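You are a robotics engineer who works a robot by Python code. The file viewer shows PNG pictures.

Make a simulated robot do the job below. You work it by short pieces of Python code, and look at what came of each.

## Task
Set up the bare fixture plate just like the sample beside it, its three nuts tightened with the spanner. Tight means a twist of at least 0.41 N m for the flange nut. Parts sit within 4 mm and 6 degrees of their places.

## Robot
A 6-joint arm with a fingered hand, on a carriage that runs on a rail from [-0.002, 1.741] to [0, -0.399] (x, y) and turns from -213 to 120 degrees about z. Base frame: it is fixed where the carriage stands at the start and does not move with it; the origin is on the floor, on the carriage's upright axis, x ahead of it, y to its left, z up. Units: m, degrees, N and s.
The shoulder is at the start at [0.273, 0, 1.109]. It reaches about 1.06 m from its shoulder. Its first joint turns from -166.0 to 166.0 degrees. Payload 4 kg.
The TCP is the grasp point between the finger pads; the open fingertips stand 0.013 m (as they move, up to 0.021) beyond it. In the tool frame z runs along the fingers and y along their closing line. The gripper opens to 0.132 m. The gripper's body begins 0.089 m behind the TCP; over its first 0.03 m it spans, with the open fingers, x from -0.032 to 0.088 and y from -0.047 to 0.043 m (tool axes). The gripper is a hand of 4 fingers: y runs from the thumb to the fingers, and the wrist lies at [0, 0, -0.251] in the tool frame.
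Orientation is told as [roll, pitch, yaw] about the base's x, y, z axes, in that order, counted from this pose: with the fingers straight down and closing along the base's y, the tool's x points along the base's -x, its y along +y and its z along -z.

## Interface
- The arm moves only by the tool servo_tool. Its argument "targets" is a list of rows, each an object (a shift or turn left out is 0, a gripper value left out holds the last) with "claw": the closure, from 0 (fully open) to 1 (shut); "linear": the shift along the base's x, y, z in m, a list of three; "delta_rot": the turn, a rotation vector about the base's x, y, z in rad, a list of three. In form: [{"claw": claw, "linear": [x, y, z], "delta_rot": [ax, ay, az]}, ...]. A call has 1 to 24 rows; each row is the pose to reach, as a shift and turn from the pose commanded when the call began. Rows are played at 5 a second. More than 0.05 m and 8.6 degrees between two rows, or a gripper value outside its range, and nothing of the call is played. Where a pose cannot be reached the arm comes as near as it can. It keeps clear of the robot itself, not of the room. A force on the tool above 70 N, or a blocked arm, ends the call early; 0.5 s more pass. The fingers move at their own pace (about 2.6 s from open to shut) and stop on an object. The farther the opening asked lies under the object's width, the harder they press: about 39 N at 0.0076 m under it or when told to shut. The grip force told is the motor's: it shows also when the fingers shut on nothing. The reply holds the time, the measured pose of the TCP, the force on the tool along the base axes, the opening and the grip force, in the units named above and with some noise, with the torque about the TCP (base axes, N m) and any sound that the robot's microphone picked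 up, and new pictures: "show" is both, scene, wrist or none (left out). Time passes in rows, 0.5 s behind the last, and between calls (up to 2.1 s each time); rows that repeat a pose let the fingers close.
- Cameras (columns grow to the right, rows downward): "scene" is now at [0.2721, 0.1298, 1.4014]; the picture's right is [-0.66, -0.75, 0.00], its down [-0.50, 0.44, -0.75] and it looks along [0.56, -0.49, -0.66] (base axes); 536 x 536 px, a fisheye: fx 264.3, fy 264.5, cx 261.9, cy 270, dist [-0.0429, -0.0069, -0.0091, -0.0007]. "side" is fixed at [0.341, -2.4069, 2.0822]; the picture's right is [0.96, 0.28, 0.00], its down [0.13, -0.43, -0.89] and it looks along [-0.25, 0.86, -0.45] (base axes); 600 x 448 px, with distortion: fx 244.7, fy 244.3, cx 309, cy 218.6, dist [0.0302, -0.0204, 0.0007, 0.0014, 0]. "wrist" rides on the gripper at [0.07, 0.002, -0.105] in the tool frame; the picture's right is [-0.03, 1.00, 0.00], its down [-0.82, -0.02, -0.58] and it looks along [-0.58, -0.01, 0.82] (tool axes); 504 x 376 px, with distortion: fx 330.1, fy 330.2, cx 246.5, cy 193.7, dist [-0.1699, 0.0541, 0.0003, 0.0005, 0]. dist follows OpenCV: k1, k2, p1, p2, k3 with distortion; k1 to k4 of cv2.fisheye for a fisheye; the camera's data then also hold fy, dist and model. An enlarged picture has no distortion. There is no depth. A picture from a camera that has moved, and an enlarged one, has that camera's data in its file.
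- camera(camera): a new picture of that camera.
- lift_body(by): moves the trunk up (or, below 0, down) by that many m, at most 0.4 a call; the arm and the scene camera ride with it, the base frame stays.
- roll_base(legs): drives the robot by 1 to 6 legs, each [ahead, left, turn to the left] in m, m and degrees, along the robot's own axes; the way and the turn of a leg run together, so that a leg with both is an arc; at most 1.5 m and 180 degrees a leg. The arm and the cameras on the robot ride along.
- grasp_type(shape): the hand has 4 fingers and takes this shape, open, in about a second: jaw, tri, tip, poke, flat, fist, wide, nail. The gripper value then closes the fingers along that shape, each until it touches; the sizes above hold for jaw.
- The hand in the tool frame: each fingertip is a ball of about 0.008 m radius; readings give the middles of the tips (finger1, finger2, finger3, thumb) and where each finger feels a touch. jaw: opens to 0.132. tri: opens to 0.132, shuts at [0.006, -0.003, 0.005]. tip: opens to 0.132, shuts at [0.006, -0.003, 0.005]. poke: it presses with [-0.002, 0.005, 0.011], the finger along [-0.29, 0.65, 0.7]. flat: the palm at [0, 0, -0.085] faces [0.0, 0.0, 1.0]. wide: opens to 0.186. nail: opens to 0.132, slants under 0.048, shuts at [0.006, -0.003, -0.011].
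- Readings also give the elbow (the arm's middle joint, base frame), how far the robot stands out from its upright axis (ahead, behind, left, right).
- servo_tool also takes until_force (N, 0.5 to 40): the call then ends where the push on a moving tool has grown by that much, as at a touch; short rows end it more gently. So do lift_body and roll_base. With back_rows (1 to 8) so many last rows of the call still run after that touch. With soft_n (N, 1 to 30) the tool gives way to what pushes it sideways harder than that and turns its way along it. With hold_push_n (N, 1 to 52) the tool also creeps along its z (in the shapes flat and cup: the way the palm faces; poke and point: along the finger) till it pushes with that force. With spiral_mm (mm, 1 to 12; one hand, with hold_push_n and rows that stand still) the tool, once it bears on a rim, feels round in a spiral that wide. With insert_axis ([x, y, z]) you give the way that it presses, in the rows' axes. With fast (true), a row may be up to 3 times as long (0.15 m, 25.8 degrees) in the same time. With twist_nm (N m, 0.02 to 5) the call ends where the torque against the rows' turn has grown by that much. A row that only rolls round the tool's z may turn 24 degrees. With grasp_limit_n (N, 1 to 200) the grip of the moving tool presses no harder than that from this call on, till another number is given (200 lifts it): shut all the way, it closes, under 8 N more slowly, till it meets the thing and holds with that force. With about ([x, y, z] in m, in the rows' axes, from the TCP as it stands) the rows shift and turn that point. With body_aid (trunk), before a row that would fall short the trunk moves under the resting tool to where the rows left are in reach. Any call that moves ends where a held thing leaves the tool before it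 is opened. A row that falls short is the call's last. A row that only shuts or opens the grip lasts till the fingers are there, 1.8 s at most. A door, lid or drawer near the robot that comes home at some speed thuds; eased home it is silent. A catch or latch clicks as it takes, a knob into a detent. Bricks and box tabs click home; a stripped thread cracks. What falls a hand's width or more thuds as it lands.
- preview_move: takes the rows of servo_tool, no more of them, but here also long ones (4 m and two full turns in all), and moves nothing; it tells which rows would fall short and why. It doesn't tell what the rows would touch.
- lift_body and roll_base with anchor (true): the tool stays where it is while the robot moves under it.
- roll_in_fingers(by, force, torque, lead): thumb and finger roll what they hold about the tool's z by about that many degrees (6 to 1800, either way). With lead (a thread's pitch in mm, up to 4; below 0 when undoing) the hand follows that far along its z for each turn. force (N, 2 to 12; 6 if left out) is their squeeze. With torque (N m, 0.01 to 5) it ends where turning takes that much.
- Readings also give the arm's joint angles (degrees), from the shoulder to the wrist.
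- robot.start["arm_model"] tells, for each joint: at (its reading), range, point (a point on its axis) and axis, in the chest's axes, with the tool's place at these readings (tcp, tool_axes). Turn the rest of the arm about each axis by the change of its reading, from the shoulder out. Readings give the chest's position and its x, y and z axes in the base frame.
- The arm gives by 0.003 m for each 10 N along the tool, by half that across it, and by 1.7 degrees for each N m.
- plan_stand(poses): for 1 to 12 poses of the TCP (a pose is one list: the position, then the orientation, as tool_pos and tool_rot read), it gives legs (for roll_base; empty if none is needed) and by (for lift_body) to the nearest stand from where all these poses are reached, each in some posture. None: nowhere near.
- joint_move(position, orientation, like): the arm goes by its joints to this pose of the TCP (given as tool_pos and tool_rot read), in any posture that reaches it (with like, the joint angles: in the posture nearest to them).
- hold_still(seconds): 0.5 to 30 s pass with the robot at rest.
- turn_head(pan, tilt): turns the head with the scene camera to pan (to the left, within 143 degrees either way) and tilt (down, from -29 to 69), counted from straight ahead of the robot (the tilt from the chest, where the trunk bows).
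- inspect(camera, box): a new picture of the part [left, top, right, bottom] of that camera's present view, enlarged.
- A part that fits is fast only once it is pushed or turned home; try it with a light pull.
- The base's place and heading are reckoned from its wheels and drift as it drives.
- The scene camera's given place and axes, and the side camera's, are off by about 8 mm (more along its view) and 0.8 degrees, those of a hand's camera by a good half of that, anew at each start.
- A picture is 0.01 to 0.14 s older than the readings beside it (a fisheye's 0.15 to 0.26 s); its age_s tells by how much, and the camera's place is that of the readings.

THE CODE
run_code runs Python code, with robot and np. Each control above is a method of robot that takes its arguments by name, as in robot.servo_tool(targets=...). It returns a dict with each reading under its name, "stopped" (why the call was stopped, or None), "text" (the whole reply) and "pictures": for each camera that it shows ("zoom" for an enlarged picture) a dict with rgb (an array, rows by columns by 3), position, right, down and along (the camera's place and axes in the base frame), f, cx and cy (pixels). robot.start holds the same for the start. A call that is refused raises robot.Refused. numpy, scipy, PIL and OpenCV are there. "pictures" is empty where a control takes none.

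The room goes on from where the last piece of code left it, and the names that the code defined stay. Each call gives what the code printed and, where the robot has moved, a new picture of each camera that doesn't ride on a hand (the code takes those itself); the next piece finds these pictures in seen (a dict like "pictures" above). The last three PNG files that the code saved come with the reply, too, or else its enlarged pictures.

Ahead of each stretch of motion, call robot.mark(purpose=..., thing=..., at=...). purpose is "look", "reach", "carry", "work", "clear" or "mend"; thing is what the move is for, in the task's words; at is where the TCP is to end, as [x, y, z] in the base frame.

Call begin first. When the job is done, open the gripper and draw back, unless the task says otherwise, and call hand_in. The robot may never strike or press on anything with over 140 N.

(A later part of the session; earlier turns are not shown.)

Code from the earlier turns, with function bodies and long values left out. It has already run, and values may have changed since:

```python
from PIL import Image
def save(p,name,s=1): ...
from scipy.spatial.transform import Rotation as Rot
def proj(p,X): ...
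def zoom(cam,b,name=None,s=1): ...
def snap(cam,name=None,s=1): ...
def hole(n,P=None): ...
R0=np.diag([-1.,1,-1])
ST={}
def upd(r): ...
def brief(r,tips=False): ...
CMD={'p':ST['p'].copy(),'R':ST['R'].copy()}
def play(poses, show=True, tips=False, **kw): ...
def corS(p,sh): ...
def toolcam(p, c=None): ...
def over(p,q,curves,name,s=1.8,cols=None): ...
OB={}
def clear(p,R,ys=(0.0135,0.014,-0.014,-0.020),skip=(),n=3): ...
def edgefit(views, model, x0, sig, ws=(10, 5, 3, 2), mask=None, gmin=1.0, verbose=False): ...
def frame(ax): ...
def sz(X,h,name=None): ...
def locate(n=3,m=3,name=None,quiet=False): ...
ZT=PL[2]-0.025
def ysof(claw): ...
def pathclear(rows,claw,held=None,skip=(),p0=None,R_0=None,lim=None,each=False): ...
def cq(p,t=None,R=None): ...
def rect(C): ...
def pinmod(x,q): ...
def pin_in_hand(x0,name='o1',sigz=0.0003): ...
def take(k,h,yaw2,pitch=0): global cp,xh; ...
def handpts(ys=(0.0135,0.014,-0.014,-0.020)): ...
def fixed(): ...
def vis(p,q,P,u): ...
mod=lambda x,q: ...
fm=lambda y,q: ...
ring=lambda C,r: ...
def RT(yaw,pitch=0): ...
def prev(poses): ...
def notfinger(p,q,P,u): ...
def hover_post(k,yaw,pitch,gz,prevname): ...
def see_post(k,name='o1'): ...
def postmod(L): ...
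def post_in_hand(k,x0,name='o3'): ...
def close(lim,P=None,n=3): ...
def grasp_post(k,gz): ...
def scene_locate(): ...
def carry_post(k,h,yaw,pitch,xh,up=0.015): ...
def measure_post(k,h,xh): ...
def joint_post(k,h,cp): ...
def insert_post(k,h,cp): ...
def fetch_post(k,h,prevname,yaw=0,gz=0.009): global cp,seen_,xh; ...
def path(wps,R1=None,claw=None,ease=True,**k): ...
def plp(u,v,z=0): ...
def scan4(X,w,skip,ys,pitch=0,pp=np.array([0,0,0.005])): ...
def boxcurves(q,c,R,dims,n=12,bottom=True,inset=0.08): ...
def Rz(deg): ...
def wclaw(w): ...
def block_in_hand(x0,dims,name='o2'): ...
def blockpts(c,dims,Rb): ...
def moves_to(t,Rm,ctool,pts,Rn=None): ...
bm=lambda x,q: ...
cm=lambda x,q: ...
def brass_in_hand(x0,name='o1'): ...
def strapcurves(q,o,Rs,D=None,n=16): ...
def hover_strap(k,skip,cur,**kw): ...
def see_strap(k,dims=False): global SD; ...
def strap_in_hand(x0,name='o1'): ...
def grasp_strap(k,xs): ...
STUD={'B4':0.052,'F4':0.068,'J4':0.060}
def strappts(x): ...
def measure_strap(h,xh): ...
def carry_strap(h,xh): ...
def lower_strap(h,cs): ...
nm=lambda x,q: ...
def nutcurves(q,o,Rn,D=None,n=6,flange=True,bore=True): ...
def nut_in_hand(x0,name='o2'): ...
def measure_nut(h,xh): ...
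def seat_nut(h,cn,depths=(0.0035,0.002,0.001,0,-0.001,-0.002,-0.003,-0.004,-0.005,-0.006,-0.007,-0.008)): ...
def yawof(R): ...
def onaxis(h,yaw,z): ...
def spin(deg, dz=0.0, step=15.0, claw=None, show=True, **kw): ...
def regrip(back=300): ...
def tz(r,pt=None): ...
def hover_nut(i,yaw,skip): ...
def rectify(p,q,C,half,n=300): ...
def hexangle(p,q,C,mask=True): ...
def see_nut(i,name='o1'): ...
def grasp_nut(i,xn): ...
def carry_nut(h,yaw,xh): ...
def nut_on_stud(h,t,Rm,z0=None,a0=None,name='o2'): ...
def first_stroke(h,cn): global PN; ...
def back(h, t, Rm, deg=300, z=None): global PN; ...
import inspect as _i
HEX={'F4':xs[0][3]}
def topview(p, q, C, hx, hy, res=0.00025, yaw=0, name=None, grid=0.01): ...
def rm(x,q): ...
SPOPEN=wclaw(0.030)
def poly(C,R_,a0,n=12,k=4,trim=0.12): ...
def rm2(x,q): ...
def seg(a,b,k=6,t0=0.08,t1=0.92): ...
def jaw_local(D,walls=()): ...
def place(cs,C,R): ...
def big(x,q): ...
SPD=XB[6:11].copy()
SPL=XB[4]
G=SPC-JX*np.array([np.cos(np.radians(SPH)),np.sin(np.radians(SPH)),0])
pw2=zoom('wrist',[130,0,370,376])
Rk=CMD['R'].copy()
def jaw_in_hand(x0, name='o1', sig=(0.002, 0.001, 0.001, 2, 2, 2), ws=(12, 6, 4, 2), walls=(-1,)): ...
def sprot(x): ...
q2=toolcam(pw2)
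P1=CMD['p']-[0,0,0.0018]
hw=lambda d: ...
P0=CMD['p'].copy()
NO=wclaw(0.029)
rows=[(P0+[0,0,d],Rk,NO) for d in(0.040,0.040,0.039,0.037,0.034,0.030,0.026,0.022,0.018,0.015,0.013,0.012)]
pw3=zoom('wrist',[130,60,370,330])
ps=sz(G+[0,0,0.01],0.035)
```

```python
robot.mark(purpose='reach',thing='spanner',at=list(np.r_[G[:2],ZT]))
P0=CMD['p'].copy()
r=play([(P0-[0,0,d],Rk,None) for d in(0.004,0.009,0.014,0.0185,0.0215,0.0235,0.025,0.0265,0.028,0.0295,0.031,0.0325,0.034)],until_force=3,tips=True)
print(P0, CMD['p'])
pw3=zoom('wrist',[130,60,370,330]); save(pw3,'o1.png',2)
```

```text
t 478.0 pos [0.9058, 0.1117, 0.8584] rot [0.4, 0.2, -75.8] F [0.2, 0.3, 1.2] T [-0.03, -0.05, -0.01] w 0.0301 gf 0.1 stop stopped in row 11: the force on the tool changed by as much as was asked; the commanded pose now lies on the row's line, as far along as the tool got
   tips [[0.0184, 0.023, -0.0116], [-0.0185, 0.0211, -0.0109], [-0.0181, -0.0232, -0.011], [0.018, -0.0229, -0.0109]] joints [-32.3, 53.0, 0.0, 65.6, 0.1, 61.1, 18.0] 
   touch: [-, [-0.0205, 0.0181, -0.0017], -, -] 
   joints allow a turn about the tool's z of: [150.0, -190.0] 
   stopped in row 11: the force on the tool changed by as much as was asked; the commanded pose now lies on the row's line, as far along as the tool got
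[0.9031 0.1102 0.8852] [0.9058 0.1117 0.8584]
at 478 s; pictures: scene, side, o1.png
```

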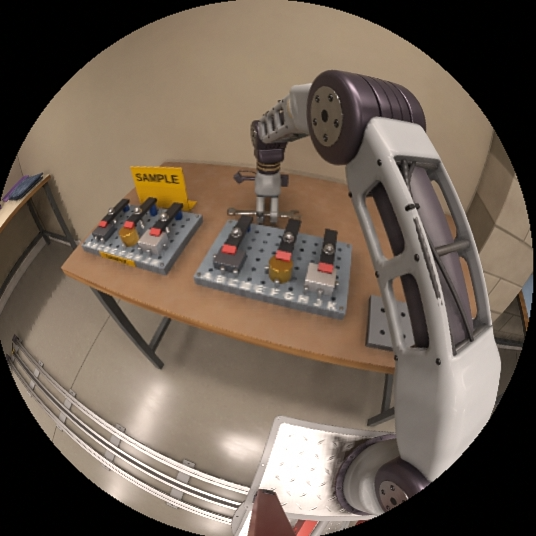

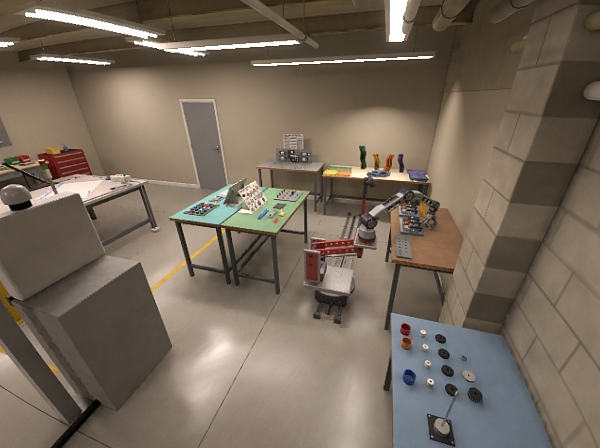

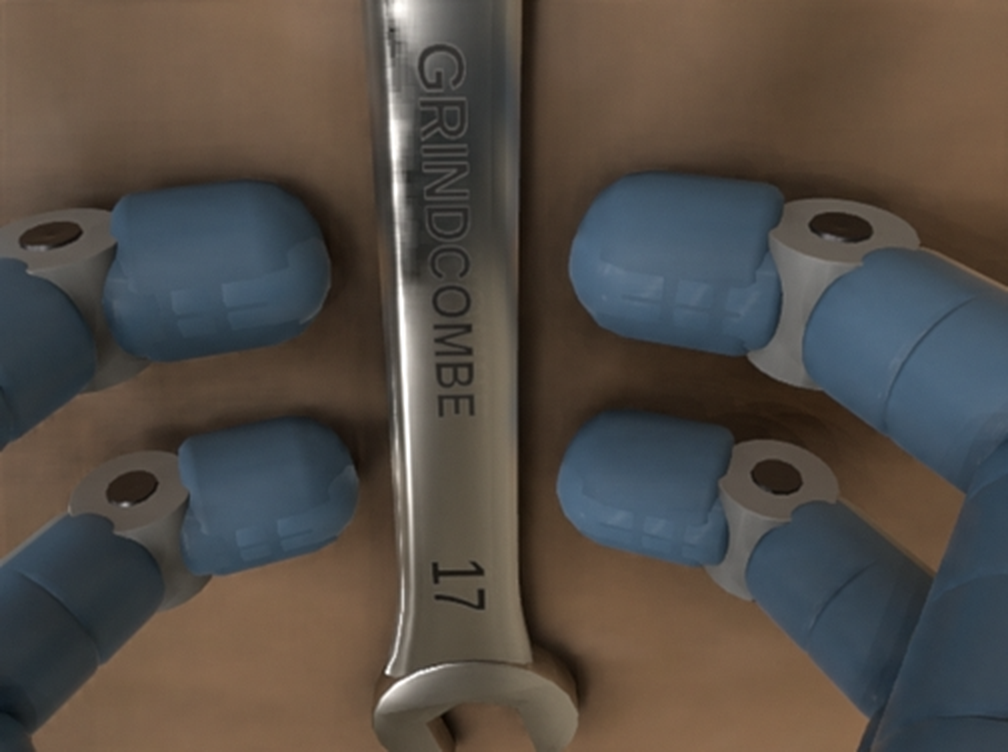

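```python
CMD['p']=np.r_[P0[:2],P0[2]-0.0270]; CMD['R']=Rk.copy(); Pc=CMD['p'].copy()
r=play([(Pc,Rk,None)]*3+[(Pc,Rk,1.0)]*6,grasp_limit_n=20,hold_push_n=4,tips=True)
xj,qual=jaw_in_hand(np.array([-0.080,0,-0.0085,0,0,0]))
```

```text
t 480.3 pos [0.9057, 0.1118, 0.858] rot [0.5, 0.3, -75.8] F [0.6, 0.3, 4.4] T [0.09, 0.05, -0.04] w 0.0139 gf 8.2 stop None
   tips [[0.0179, 0.0127, -0.0118], [-0.0177, 0.0133, -0.0119], [-0.0186, -0.0146, -0.0118], [0.0179, -0.0142, -0.0125]] joints [-32.3, 52.9, 0.0, 65.7, 0.2, 60.8, 18.0] 
   mean force: [-0.25, 0.12, 3.41] 
   touch: [[0.0179, 0.0089, -0.008], [-0.0187, 0.0078, -0.0085], [-0.0203, -0.01, -0.0074], [0.0178, -0.0083, -0.0077]] 
   joints allow a turn about the tool's z of: [150.0, -190.0]
jaw in hand [-79.54  -0.24  -9.95] [0.58 0.18 0.44] (0.83, 87)
at 480 s; pictures: scene, side, o1.png
```

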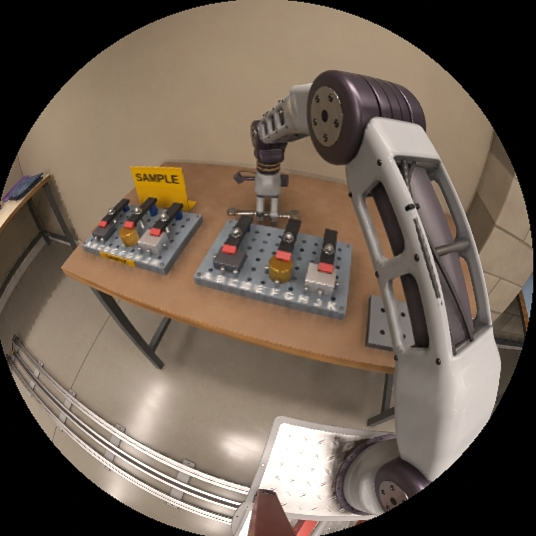

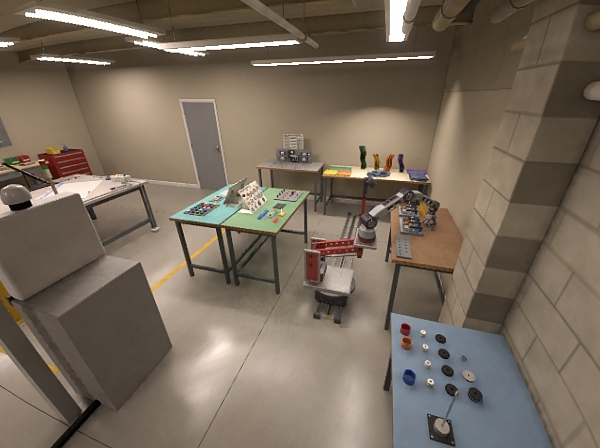

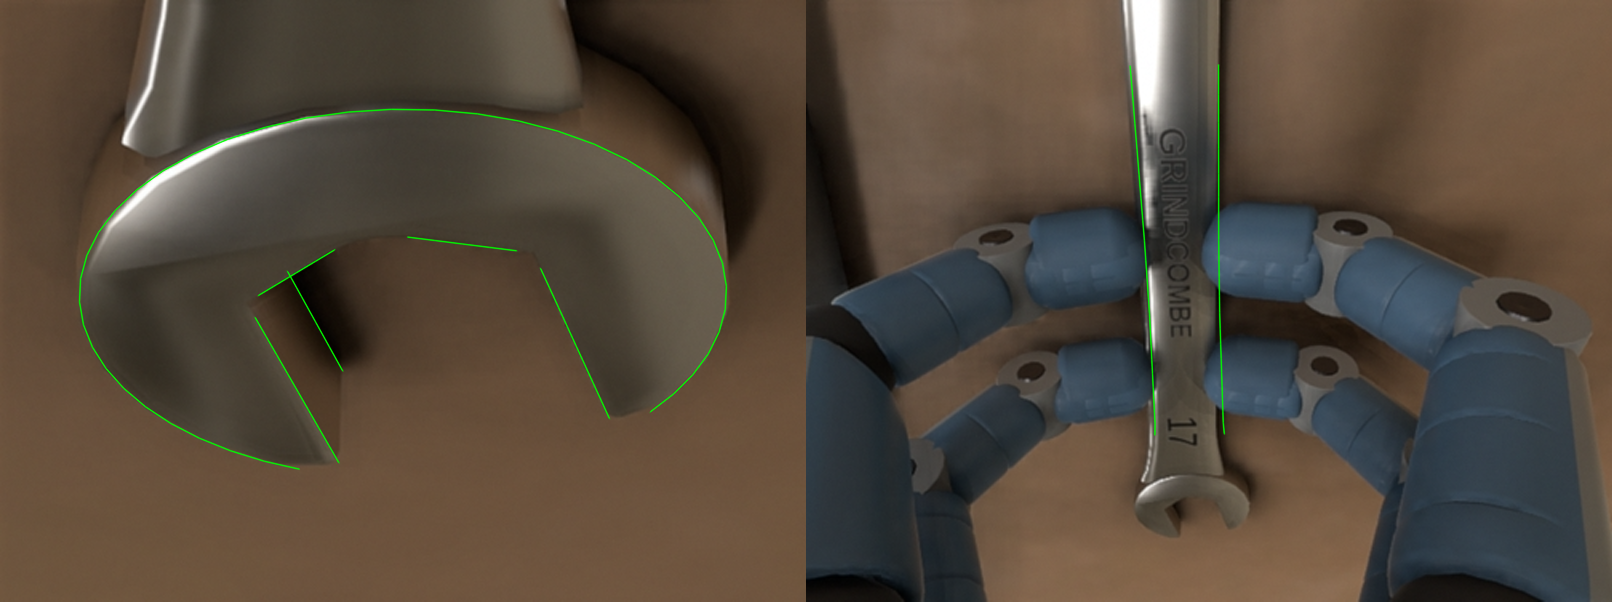

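```python
CMD['p']=np.r_[P0[:2],P0[2]-0.0280]; CMD['R']=Rk.copy(); Pc=CMD['p'].copy()
robot.mark(purpose='carry',thing='spanner',at=list(hole('B4')+[0.06,0.05,STUD['B4']-0.016]))
r=play([(Pc+[0,0,d],Rk,None) for d in(0.001,0.003,0.006,0.008,0.008,0.008,0.008)],tips=True)
xj,qual=jaw_in_hand(xj)
```

```text
t 481.8 pos [0.9058, 0.1122, 0.863] rot [0.3, 0.1, -75.8] F [-0.3, 0.1, -0.7] T [0.0, 0.05, 0.0] w 0.0139 gf 4.5 stop None
   tips [[0.0182, 0.0134, -0.0106], [-0.0184, 0.0138, -0.0114], [-0.0179, -0.0146, -0.0102], [0.019, -0.0143, -0.0119]] joints [-32.3, 52.6, 0.0, 65.4, 0.1, 61.6, 18.0] 
   mean force: [-0.51, 0.12, -0.61] 
   touch: [[0.0202, 0.0089, -0.0061], [-0.0183, 0.0082, -0.0062], [-0.0205, -0.0099, -0.0062], [0.0201, -0.009, -0.0064]] 
   joints allow a turn about the tool's z of: [150.0, -190.0]
jaw in hand [-79.56   0.31  -9.17] [-0.74 -0.41  0.1 ] (0.8, 87)
at 482 s; pictures: scene, side, o1.png
```

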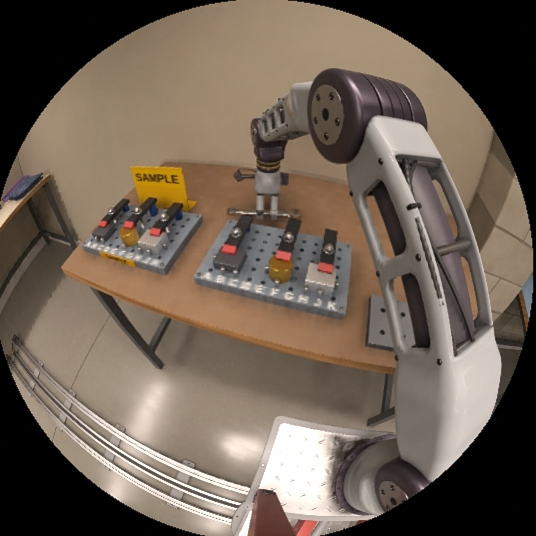

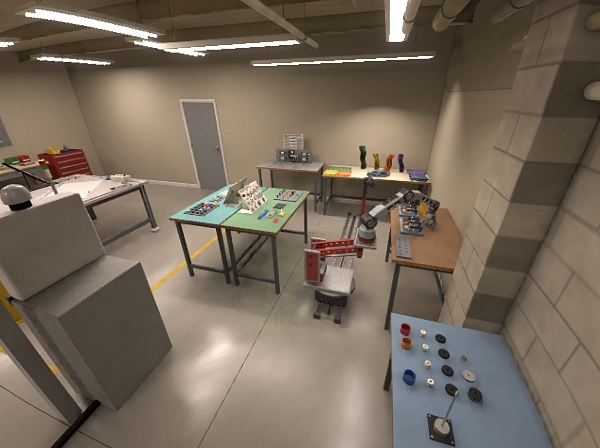

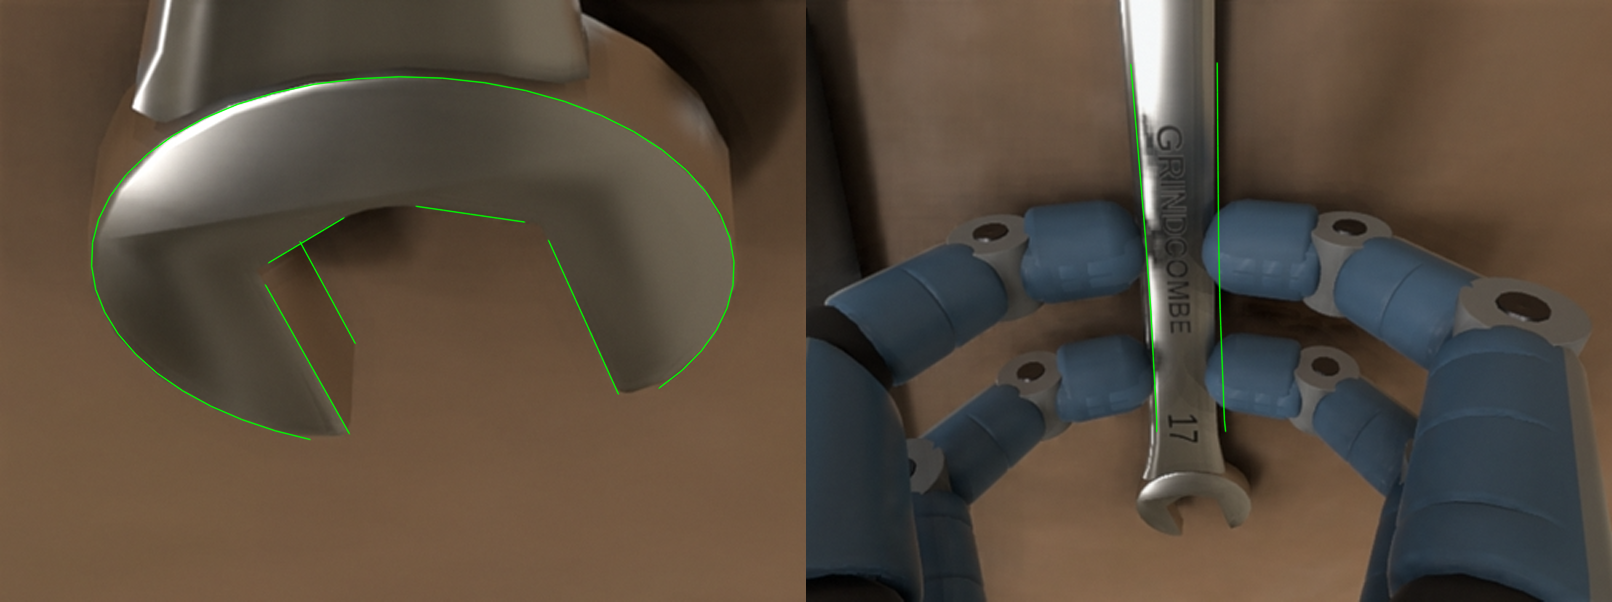

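```python
brief(upd(robot.hold_still(seconds=2)),True)
xj2,qual=jaw_in_hand(xj,name=None)
ps=sz(G+[0,0,0.0],0.035); save(ps,'o2.png',1.8)
pz=zoom('wrist',[190,100,280,170]); save(pz,'o1.png',2)
```

```text
t 483.8 pos [0.9058, 0.1122, 0.863] rot [0.3, 0.1, -75.8] F [0.3, 0.2, -1.3] T [-0.01, 0.02, -0.03] w 0.0138 gf 4.5 stop None
   tips [[0.0182, 0.0134, -0.0106], [-0.0184, 0.0138, -0.0114], [-0.0179, -0.0146, -0.0102], [0.0183, -0.0153, -0.0118]] joints [-32.3, 52.6, 0.0, 65.4, 0.1, 61.6, 18.0] 
   mean force: [-0.02, 0.1, -1.24] 
   touch: [[0.0203, 0.0079, -0.0056], [-0.0189, 0.0081, -0.008], [-0.0196, -0.0099, -0.0057], [0.0157, -0.0092, -0.0061]]
jaw in hand [-79.52   0.66  -9.75] [-0.52 -0.84 -0.14] (0.81, 89)
at 484 s; pictures: scene, side, o2.png, o1.png
```

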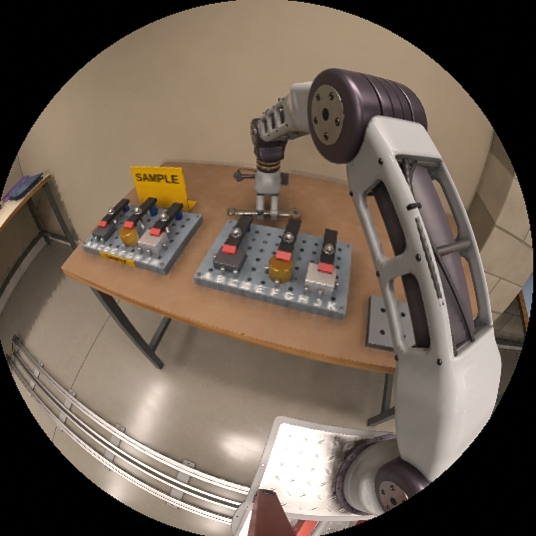

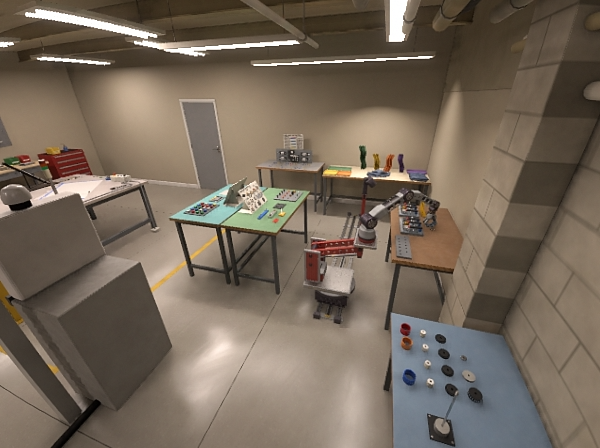

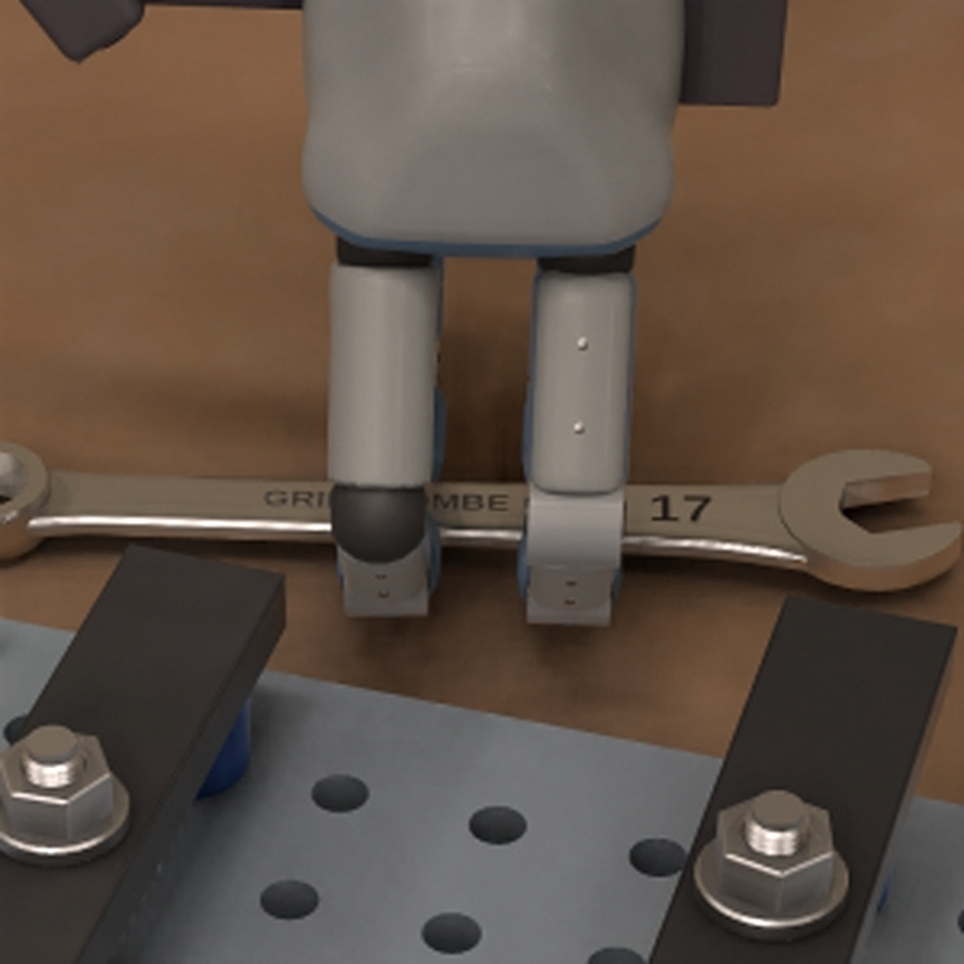

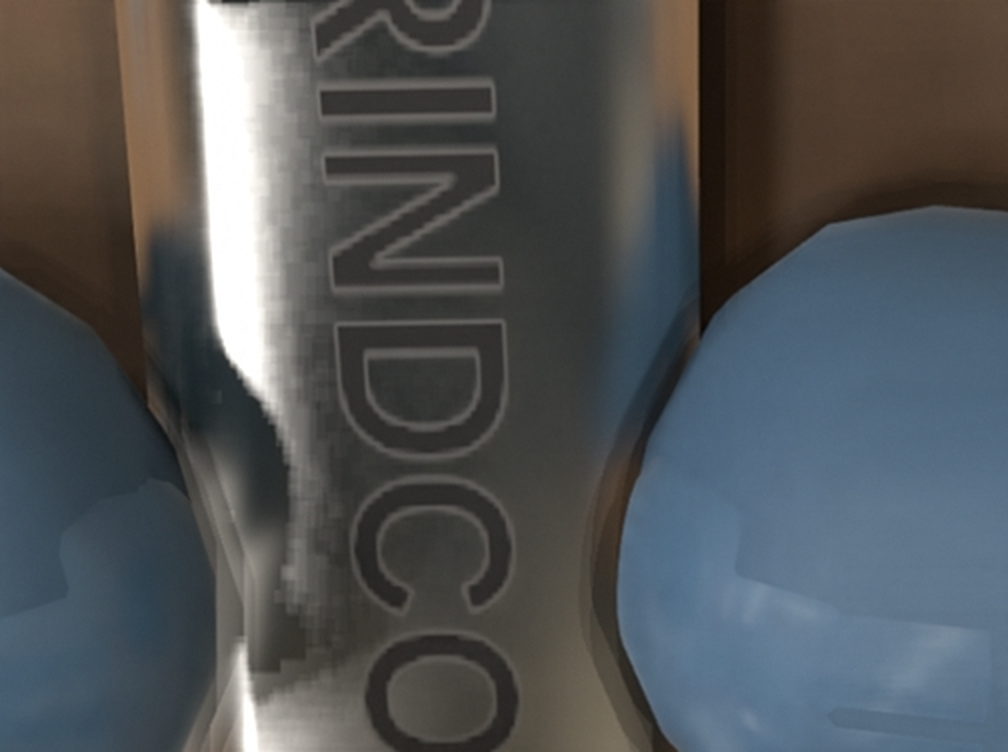

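```python
for k in range(3):
    brief(upd(robot.hold_still(seconds=1.5)))
    xj2,qual=jaw_in_hand(xj2,name=None,ws=(6,4,2))
print(robot.camera(camera='wrist')['text'])
```

```text
t 485.3 pos [0.9058, 0.1122, 0.863] rot [0.3, 0.1, -75.8] F [0.0, 0.5, -1.2] T [-0.01, -0.02, 0.01] w 0.0138 gf 5.2 stop None 
   mean force: [-0.06, -0.19, -1.28] 
   touch: [[0.0211, 0.0082, -0.0048], [-0.0174, 0.0081, -0.0078], [-0.0189, -0.01, -0.0061], [0.0161, -0.009, -0.0062]]
jaw in hand [-79.49   0.65  -9.74] [-0.52 -0.8  -0.11] (0.81, 89)
t 486.8 pos [0.9058, 0.1122, 0.863] rot [0.3, 0.1, -75.8] F [-0.2, 0.1, -1.8] T [0.02, 0.03, 0.01] w 0.0138 gf 4.3 stop None 
   mean force: [0.04, -0.21, -1.54] 
   touch: [[0.0205, 0.0076, -0.0049], [-0.0182, 0.0084, -0.0064], [-0.0201, -0.0105, -0.006], [0.0156, -0.0089, -0.0057]]
jaw in hand [-79.52   0.65  -9.71] [-0.56 -0.77 -0.13] (0.8, 89)
t 488.3 pos [0.9058, 0.1122, 0.863] rot [0.3, 0.1, -75.8] F [0.0, -0.8, -1.7] T [0.03, -0.01, -0.03] w 0.0138 gf 5.1 stop None 
   mean force: [0.0, -0.09, -1.49] 
   touch: [[0.0214, 0.0078, -0.005], [-0.018, 0.0079, -0.0072], [-0.0199, -0.0102, -0.0057], [0.0157, -0.0085, -0.0061]]
jaw in hand [-79.51   0.65  -9.72] [-0.57 -0.77 -0.15] (0.82, 89)
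taken
at 488 s; pictures: scene, side, 1466_zoom.png, 1469_zoom.png, 1470_zoom.png
```

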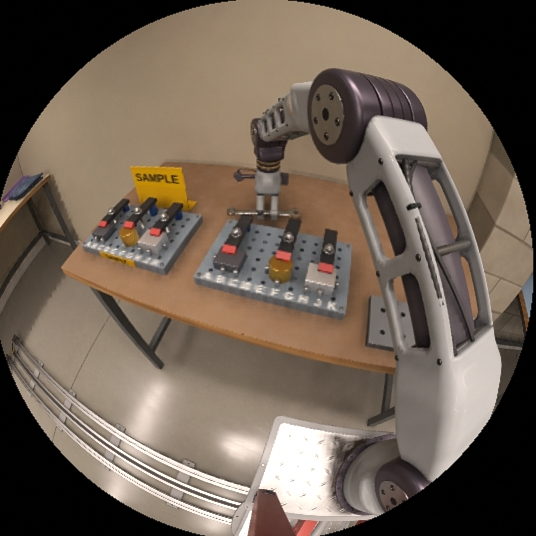

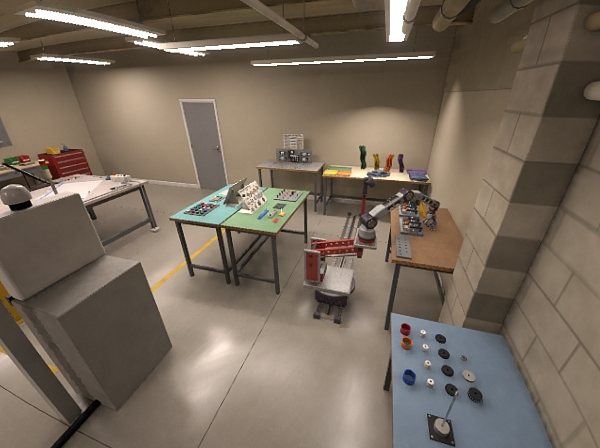

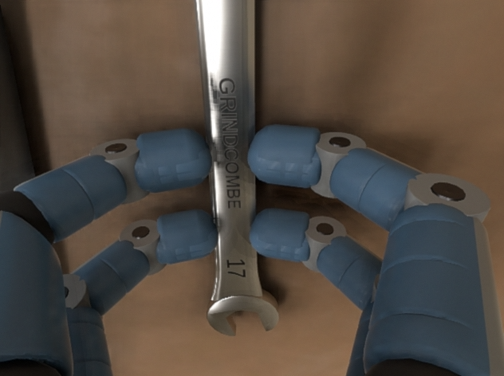

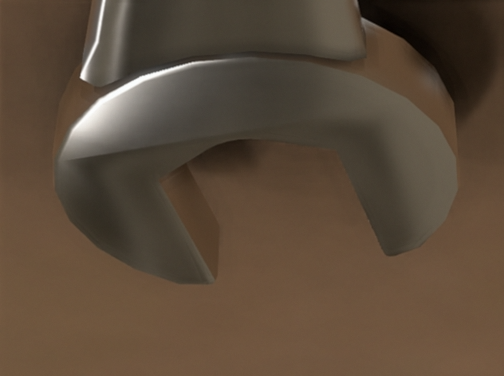

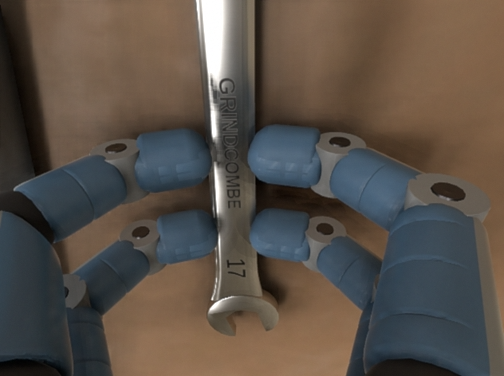

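```python
xj=xj2
_handpts_jaw=handpts
def handpts(ys=None):
    P=[]; a=0.014 if ys is None else abs(ys[0])
    for x in(0.018,-0.018):
        for s in(1,-1):
            ch=np.array([[a,-0.0105],[a+0.021,-0.017],[0.054+(a-0.014)*0.5,-0.044],[0.035,-0.09]])
            for i in range(3):
                for f in np.linspace(0,1,7)[:-1]:
                    c=ch[i]*(1-f)+ch[i+1]*f; r=0.009 if i==0 else 0.010
                    for dx in(-1,1): P.append([x+dx*(0.0105-r),s*c[0],c[1],r])
    for x in(-0.02,0.02):
        for y in(-0.03,0,0.03): P.append([x,y,-0.105,0.017])
    P+=[[0.074,y,-0.11,0.018] for y in(-0.024,0,0.024)]+[[-0.04,0,-0.115,0.018]]
    return np.array(P)
SHUT=wclaw(0.012)
def sppts(x):
    Rs=sprot(x); P=[]
    for d in np.linspace(0.02,0.17,26):
        for s in(-1,0,1): P.append(np.r_[x[:3]+Rs@[-d,s*(hw(d)-0.0027),-0.0033],0.0027])
    for a in np.arange(12)*np.pi/6: P.append(np.r_[x[:3]+Rs@[-SPL+0.0087*np.cos(a),0.0087*np.sin(a),-0.0033],0.0053])
    for a in np.linspace(0.85,2*np.pi-0.85,17): P.append(np.r_[x[:3]+Rs@Rz(15)@[0.016*np.cos(a),0.016*np.sin(a),-0.0033],0.0033])
    for s in(1,-1):
        for u in(0,0.005,0.0095,0.0135): P.append(np.r_[x[:3]+Rs@Rz(15)@[u,s*0.0118,-0.0033],0.003])
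    return np.array(P)
def studtop(h): return hole(h)+[0,0,STUD[h]]
def jaw_pose(h,ax,back,xj,dz=0.0,lat=0.0):
    # tool pose with the jaw's axis along 'ax' (deg), its disc centre 'back' behind the stud, level
    Rj=Rz(ax); R=Rj@(sprot(xj)@Rz(15)).T; C=studtop(h)+[0,0,-0.0054+dz]+Rj@[-back,lat,0]
    return C-R@xj[:3],R
OB.pop('spanner',None); OFFN=np.array([-0.0012,-0.0008,0.0008])
AX={'F4':HEX['F4']+30-180}; print(AX,HEX)
Pg,Rg=jaw_pose('F4',AX['F4'],0.027,xj,0.0015); Pa,_=jaw_pose('F4',AX['F4'],0.05,xj,0.012); print(Pg,Rot.from_matrix(Rg@R0.T).as_euler('xyz',degrees=True))
rows=path([np.r_[CMD['p'][:2],Pa[2]+0.003],Pa+OFFN,Pg+OFFN],Rg,vmax=0.016,acc=0.004,amax=5,blend=[0.025,0.012],rspan=(0.3,0.85),v1=0.002)
print(len(rows),sorted((v,k) for k,v in pathclear(rows,SHUT,sppts(xj)).items())[:6])
for d in range(0,121,15):
    P_,R_=jaw_pose('F4',AX['F4']-d,0.002,xj); c=pathclear([(P_,R_,None)],SHUT,sppts(xj),skip=('nutF4','hexF4','studF4'),p0=P_,R_0=R_); print(d,round(yawof(R_)),sorted((v,k) for k,v in c.items())[:3])
print(prev([(a,b) for a,b,_ in rows[:24]]))
print(prev([(Pg,Rg)]+[jaw_pose('F4',AX['F4']-d,0.002,xj) for d in range(0,106,15)]))
```

```text
{'F4': np.float64(-102.5)} {'F4': np.float64(47.5), 'B4': np.float64(2.75)}
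[0.7766 0.1137 0.9395] [  -0.5678    0.7732 -117.6503]
19 [(3.7, 'hexF4'), (4.9, 'nutF4'), (6.1, 'table'), (6.3, 'strapF4'), (8.5, 'studF4'), (16.4, 'studB4')]
0 -118 [(4.0, 'strapF4'), (15.1, 'studB4'), (15.9, 'hexB4')]
15 -133 [(4.0, 'strapF4'), (22.8, 'posttall'), (23.2, 'strapB4')]
30 -148 [(4.0, 'strapF4'), (17.2, 'posttall'), (24.2, 'brass')]
45 -163 [(3.1, 'strapF4'), (15.1, 'posttall'), (24.6, 'brass')]
60 -178 [(3.1, 'strapF4'), (15.1, 'posttall'), (26.1, 'brass')]
75 167 [(3.3, 'strapF4'), (15.3, 'posttall'), (27.0, 'strapJ4')]
90 152 [(3.3, 'strapF4'), (15.6, 'posttall'), (16.4, 'strapJ4')]
105 137 [(4.0, 'strapF4'), (11.5, 'strapJ4'), (16.7, 'hexJ4')]
120 122 [(4.0, 'strapF4'), (6.9, 'hexJ4'), (7.2, 'studJ4')]
every row is in reach
every row is in reach
at 488 s; pictures: scene, side
```

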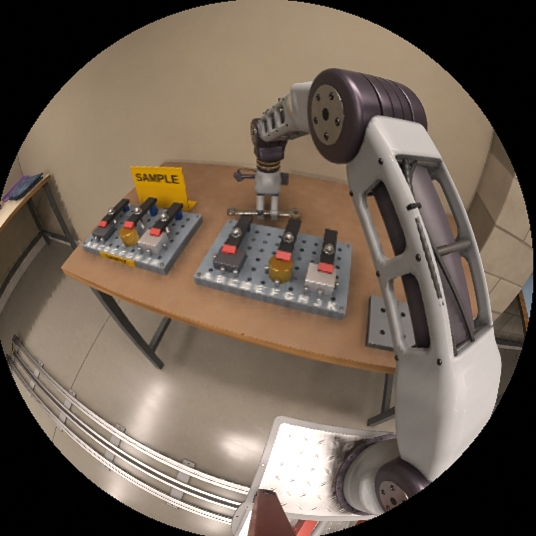

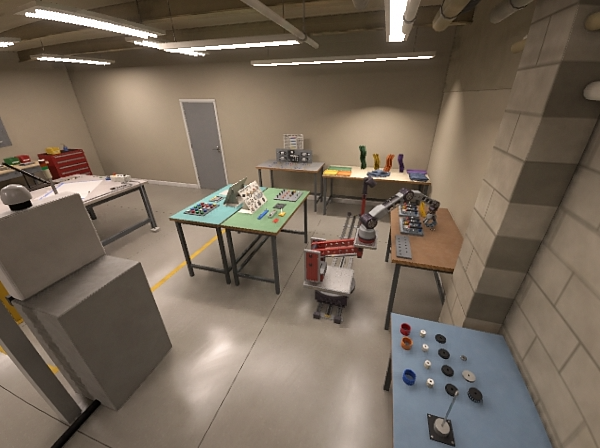

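```python
CMD['p']=ST['p']-[0.001,0.0004,0.0004]; CMD['R']=ST['R'].copy()
Pg,Rg=jaw_pose('F4',AX['F4'],0.028,xj,0.0015); Pa,_=jaw_pose('F4',AX['F4'],0.05,xj,0.012)
robot.mark(purpose='carry',thing='spanner',at=list(jaw_pose('F4',AX['F4'],0.002,xj)[0]))
rows=path([np.r_[CMD['p'][:2],Pa[2]+0.003],Pa,Pg],Rg,vmax=0.016,acc=0.004,amax=5,blend=[0.025,0.012],rspan=(0.3,0.85),v1=0.002)
print(len(rows),sorted((v,k) for k,v in pathclear(rows,SHUT,sppts(xj)).items())[:4])
play(rows,tips=True)
sh,t,Rm=locate(); xj,qual=jaw_in_hand(xj,name='o1')
f=snap('wrist'); u=proj(cq(f,t,Rm),studtop('F4')+Rz(AX['F4'])@[-0.012,0,-0.007])[0]
pz=zoom('wrist',[u[0]-50,u[1]-38,u[0]+50,u[1]+38]); save(pz,'o2.png',2)
robot.hold_still(seconds=0.5); shs=scene_locate(); ps=sz(studtop('F4')+Rz(AX['F4'])@[-0.012,0,-0.007],0.03); save(ps,'o3.png',1.8)
```

```text
19 [(3.7, 'table'), (5.5, 'strapF4'), (5.7, 'nutF4'), (5.9, 'hexF4')]
t 492.2 pos [0.7768, 0.1149, 0.9405] rot [-0.8, 1.2, -117.7] F [0.3, -0.1, -1.1] T [-0.01, 0.02, -0.01] w 0.0139 gf 5.5 stop None
   tips [[0.0182, 0.0134, -0.0106], [-0.0184, 0.0138, -0.0114], [-0.0179, -0.0146, -0.0102], [0.0184, -0.0145, -0.0108]] joints [-38.5, 33.8, 0.0, 88.7, 1.4, 56.7, 65.5] 
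   touch: [[0.0206, 0.0077, -0.0052], [-0.0189, 0.0082, -0.0073], [-0.0205, -0.0099, -0.0048], [0.0167, -0.009, -0.0066]] 
   joints allow a turn about the tool's z of: [100.0, -230.0]
holes 5 res 0.2 tool [0.7766 0.1131 0.9396] rot [  -0.75    1.05 -117.79] cmd-tool [ 0.2  1.6 -0.1]
jaw in hand [-78.95   0.81 -10.03] [-1.31 -0.27 -0.67] (0.7, 87)
at 493 s; pictures: scene, side, o1.png, o2.png, o3.png
```

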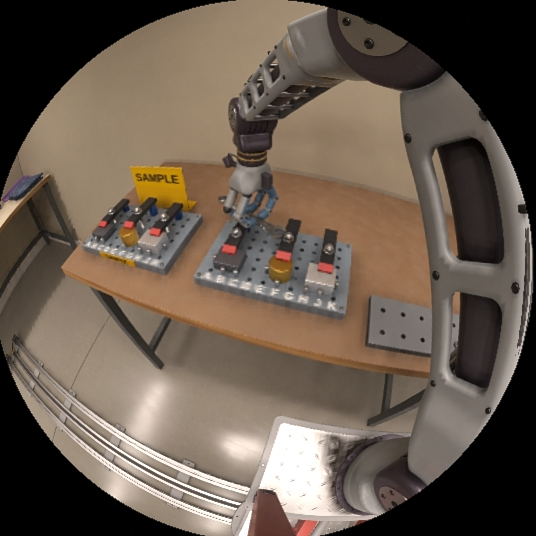

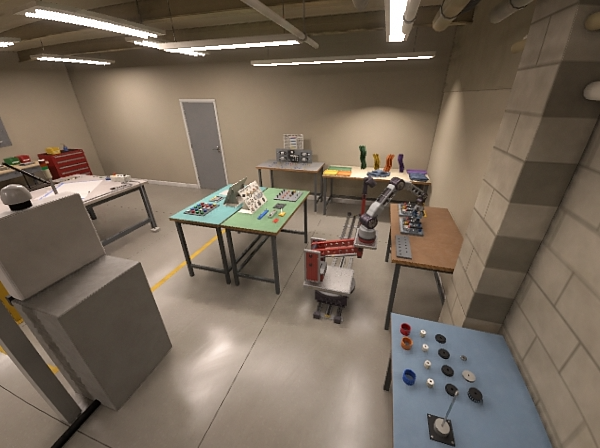

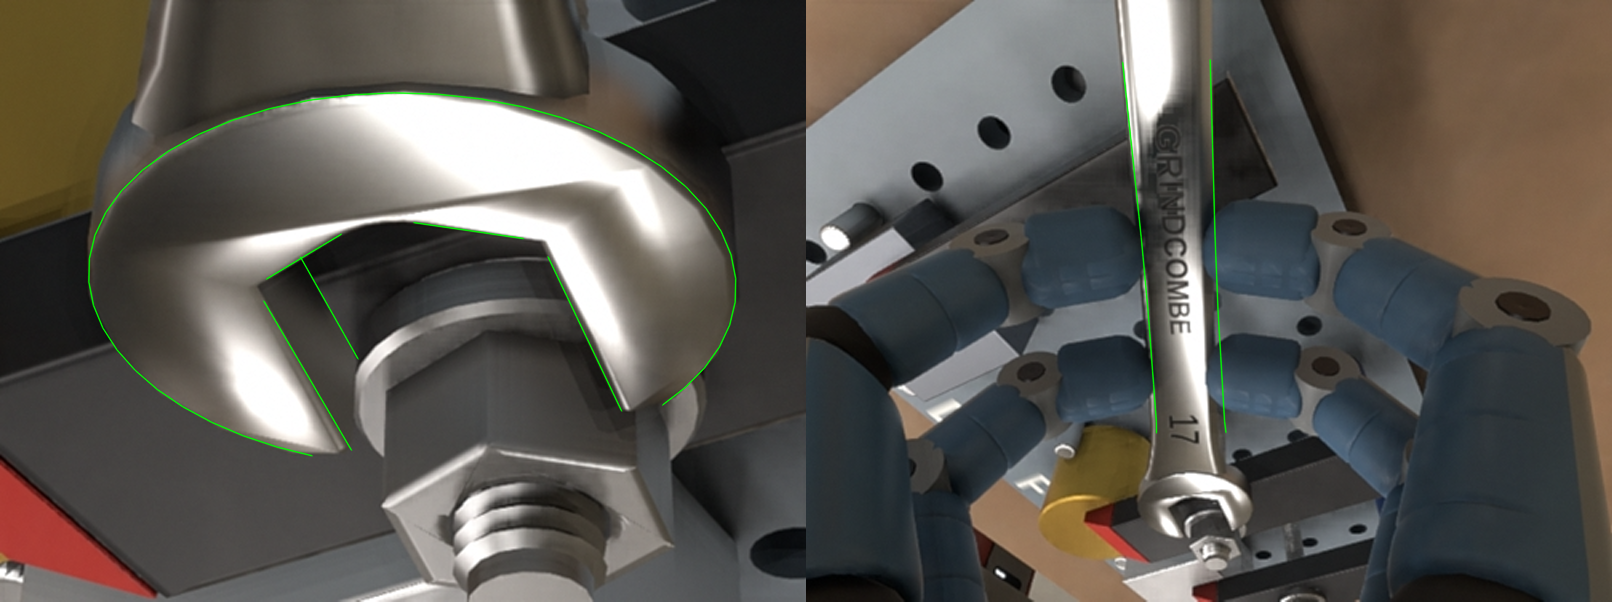

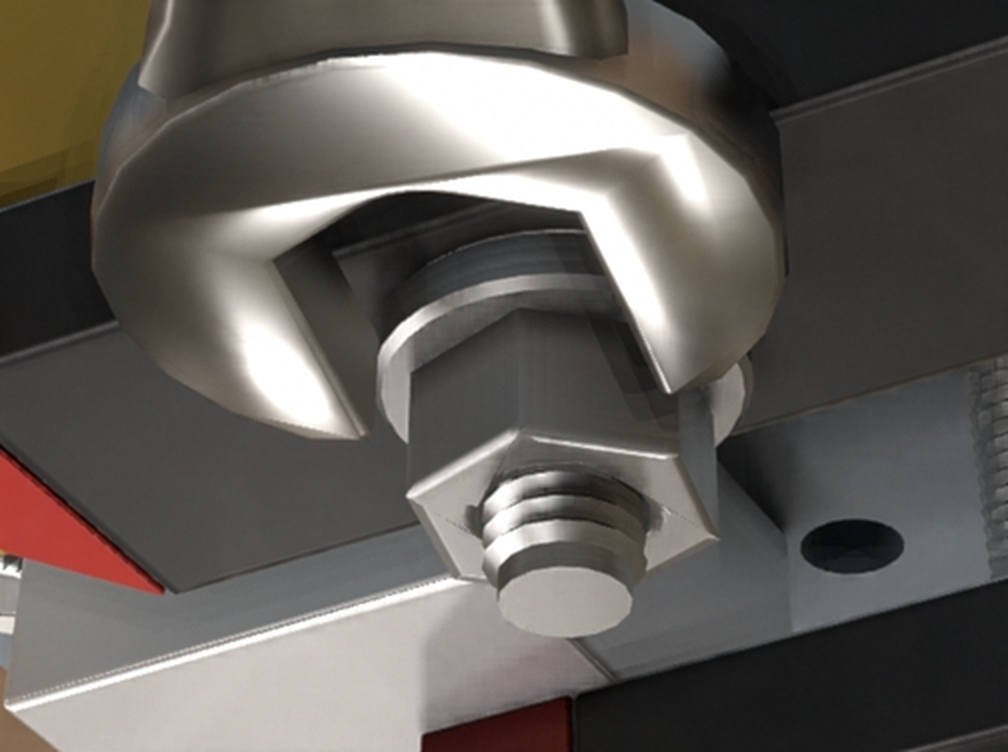

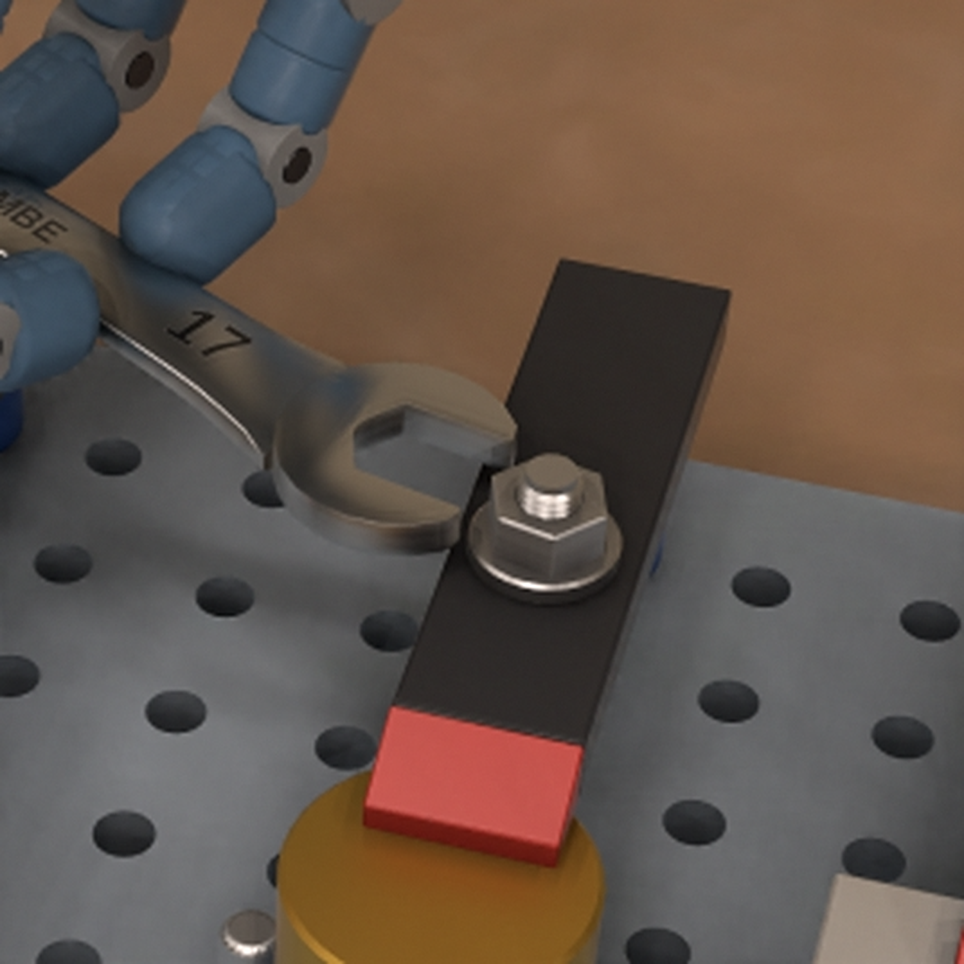

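```python
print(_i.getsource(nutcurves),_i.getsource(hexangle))
def hidden_by_nut(q,P,N):
    # sample the sight line against the nut (hexagon as a cylinder) and the stud
    d=q['position']-P; d/=np.linalg.norm(d,axis=1,keepdims=True); bad=np.zeros(len(P),bool)
    for s in np.arange(0.001,0.03,0.001):
        X=P+d*s-N; r_=np.hypot(X[:,0],X[:,1]); bad|=((r_<0.0098)&(X[:,2]<-0.0046))|((r_<0.0053)&(X[:,2]<0.0004))
    return bad
def both(h,xj,t,Rm,a0,scene=True,name='o1',ws=(10,6,4,2)):
    top=studtop(h); C0=t+Rm@xj[:3]; mid=0.5*(C0+top)
    f=snap('wrist'); u=proj(cq(f,t,Rm),mid+0.004*(top-C0)/np.linalg.norm(top-C0))[0]
    pz=zoom('wrist',[u[0]-50,u[1]-38,u[0]+50,u[1]+38]); qz=cq(pz,t,Rm); qz['k']='w'
    p2=zoom('wrist',[130,0,370,376]); q2=cq(p2,t,Rm); q2['k']='h'; views=[(pz,qz),(p2,q2)]
    if scene:
        shs=scene_locate(); ps=sz(mid,0.03); qs=corS(ps,shs); qs['k']='s'; views.append((ps,qs))
    def parts(x,q):
        C=t+Rm@x[:3]; Rs=Rm@sprot(x)
        if q['k']=='h': return place([np.array([[-d,s*hw(d),-0.0032] for d in np.linspace(0.035,0.135,21)]) for s in(1,-1)],C,Rs),[]
        J=place(jaw_local(SPD),C,Rs@Rz(15)); N=top+x[6:9]
        M=poly(N+[0,0,-0.0052],0.0085/np.cos(np.pi/6),x[9]+30,6,5,0.15)+[ring(N,0.00405)[::2]]
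        if q['k']=='s': J=[c+x[10:13] for c in J]; M=[c+x[10:13] for c in M]
        return J,M
    def m(x,q): J,M=parts(x,q); return J+M
    x0=np.r_[xj,0,0,0,a0,0,0,0]; nJ=sum(len(c)-1 for c in jaw_local(SPD))
    def mask(p,q,P,u):
        ok=notfinger(p,q,P,u) if q['k']!='s' else np.ones(len(P),bool)
        if q['k']!='h':
            ok[:nJ]&=~hidden_by_nut(q,P[:nJ],top)
            d=q['position']-P[nJ:nJ+24]; d/=np.linalg.norm(d,axis=1,keepdims=True)
            for s in np.arange(0.001,0.02,0.001):
                X=P[nJ:nJ+24]+d*s-top; ok[nJ:nJ+24]&=~((np.hypot(X[:,0],X[:,1])<0.0055)&(X[:,2]<0.0005))
        return ok
    x,qual=edgefit(views,m,x0,[.0007,.001,.001,1,1,1,.0005,.0005,.0003,4,.0004,.0004,.0004],ws=ws,mask=mask)
    C=t+Rm@x[:3]; Rj=Rm@sprot(x)@Rz(15); N=top+x[6:9]; e=Rot.from_matrix(Rj).as_euler('xyz',degrees=True); rel=Rz(e[2]).T@(N-C)
    print('jaw in hand',(x[:3]*1e3).round(2),x[3:6].round(2),'| nut off',(x[6:9]*1e3).round(2),'flat normal',round(x[9],1),'scene',(x[10:]*1e3).round(2),qual)
    print('  stud top in the jaw frame',(rel*1e3).round(2),'jaw rpy',e.round(2),'corner - jaw axis',round((x[9]+30-e[2]+30)%60-30,2))
    if name: Image.fromarray(np.hstack([over(pz,qz,m(x,qz),None,1.8)]+([over(ps,qs,m(x,qs),None,2.5)[330:330+677,320:1020]] if scene else []))).save(name+'.png')
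    return dict(xj=x[:6],N=N,a=x[9],rel=rel,e=e,t=t,Rm=Rm,qual=qual)
M=both('F4',xj2,t,Rm,HEX['F4'])
M2=both('F4',M['xj'],t,Rm,M['a'],scene=False,name=None,ws=(4,2))
```

```text
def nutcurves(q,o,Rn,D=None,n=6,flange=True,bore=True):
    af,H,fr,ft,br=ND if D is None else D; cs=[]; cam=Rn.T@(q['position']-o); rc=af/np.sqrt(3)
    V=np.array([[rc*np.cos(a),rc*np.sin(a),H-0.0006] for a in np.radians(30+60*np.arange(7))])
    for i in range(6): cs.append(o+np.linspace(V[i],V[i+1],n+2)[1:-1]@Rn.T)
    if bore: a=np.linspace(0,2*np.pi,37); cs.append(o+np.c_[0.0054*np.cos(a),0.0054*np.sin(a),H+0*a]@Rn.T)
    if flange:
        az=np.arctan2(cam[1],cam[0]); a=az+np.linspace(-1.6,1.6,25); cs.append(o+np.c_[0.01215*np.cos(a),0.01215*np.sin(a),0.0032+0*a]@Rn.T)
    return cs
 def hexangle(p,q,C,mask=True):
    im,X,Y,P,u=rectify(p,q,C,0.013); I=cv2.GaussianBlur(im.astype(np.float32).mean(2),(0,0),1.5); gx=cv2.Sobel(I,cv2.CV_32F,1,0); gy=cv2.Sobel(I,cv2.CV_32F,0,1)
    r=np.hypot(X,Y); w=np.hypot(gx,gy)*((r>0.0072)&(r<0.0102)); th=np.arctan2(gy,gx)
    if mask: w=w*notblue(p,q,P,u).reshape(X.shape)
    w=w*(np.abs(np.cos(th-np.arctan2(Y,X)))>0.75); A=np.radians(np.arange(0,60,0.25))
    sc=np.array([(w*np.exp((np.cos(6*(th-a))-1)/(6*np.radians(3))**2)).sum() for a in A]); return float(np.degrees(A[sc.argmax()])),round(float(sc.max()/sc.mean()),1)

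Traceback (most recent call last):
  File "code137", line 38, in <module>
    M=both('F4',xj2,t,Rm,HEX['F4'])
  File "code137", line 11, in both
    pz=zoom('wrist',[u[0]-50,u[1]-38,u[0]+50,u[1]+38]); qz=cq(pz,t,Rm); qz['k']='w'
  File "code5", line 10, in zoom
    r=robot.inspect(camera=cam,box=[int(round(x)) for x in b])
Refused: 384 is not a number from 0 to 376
at 493 s; pictures: none, as the robot has not moved
```

```python
_zoom0=zoom
def zoom(cam,b,name=None,s=1):
    b=list(b)
    if cam=='wrist' and b[3]>376: b[1]-=b[3]-376; b[3]=376
    return _zoom0(cam,b,name,s)
M=both('F4',xj2,t,Rm,HEX['F4'])
M2=both('F4',M['xj'],t,Rm,M['a'],scene=False,name=None,ws=(4,2))
```

```text
jaw in hand [-79.42   0.82  -9.76] [-1.22 -0.49 -0.72] | nut off [-0.03  0.05  1.08] flat normal 48.2 scene [-0.14 -0.19 -0.07] (0.74, 223)
  stud top in the jaw frame [26.45 -0.39  5.23] jaw rpy [   0.61    0.42 -102.07] corner - jaw axis 0.29
jaw in hand [-78.86   0.8  -10.1 ] [-1.33 -0.29 -0.68] | nut off [-0.27 -0.41  0.62] flat normal 50.4 scene [0. 0. 0.] (0.74, 123)
  stud top in the jaw frame [27.47 -0.66  4.41] jaw rpy [   0.77    0.58 -102.1 ] corner - jaw axis 2.46
at 493 s; pictures: o1.png
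```

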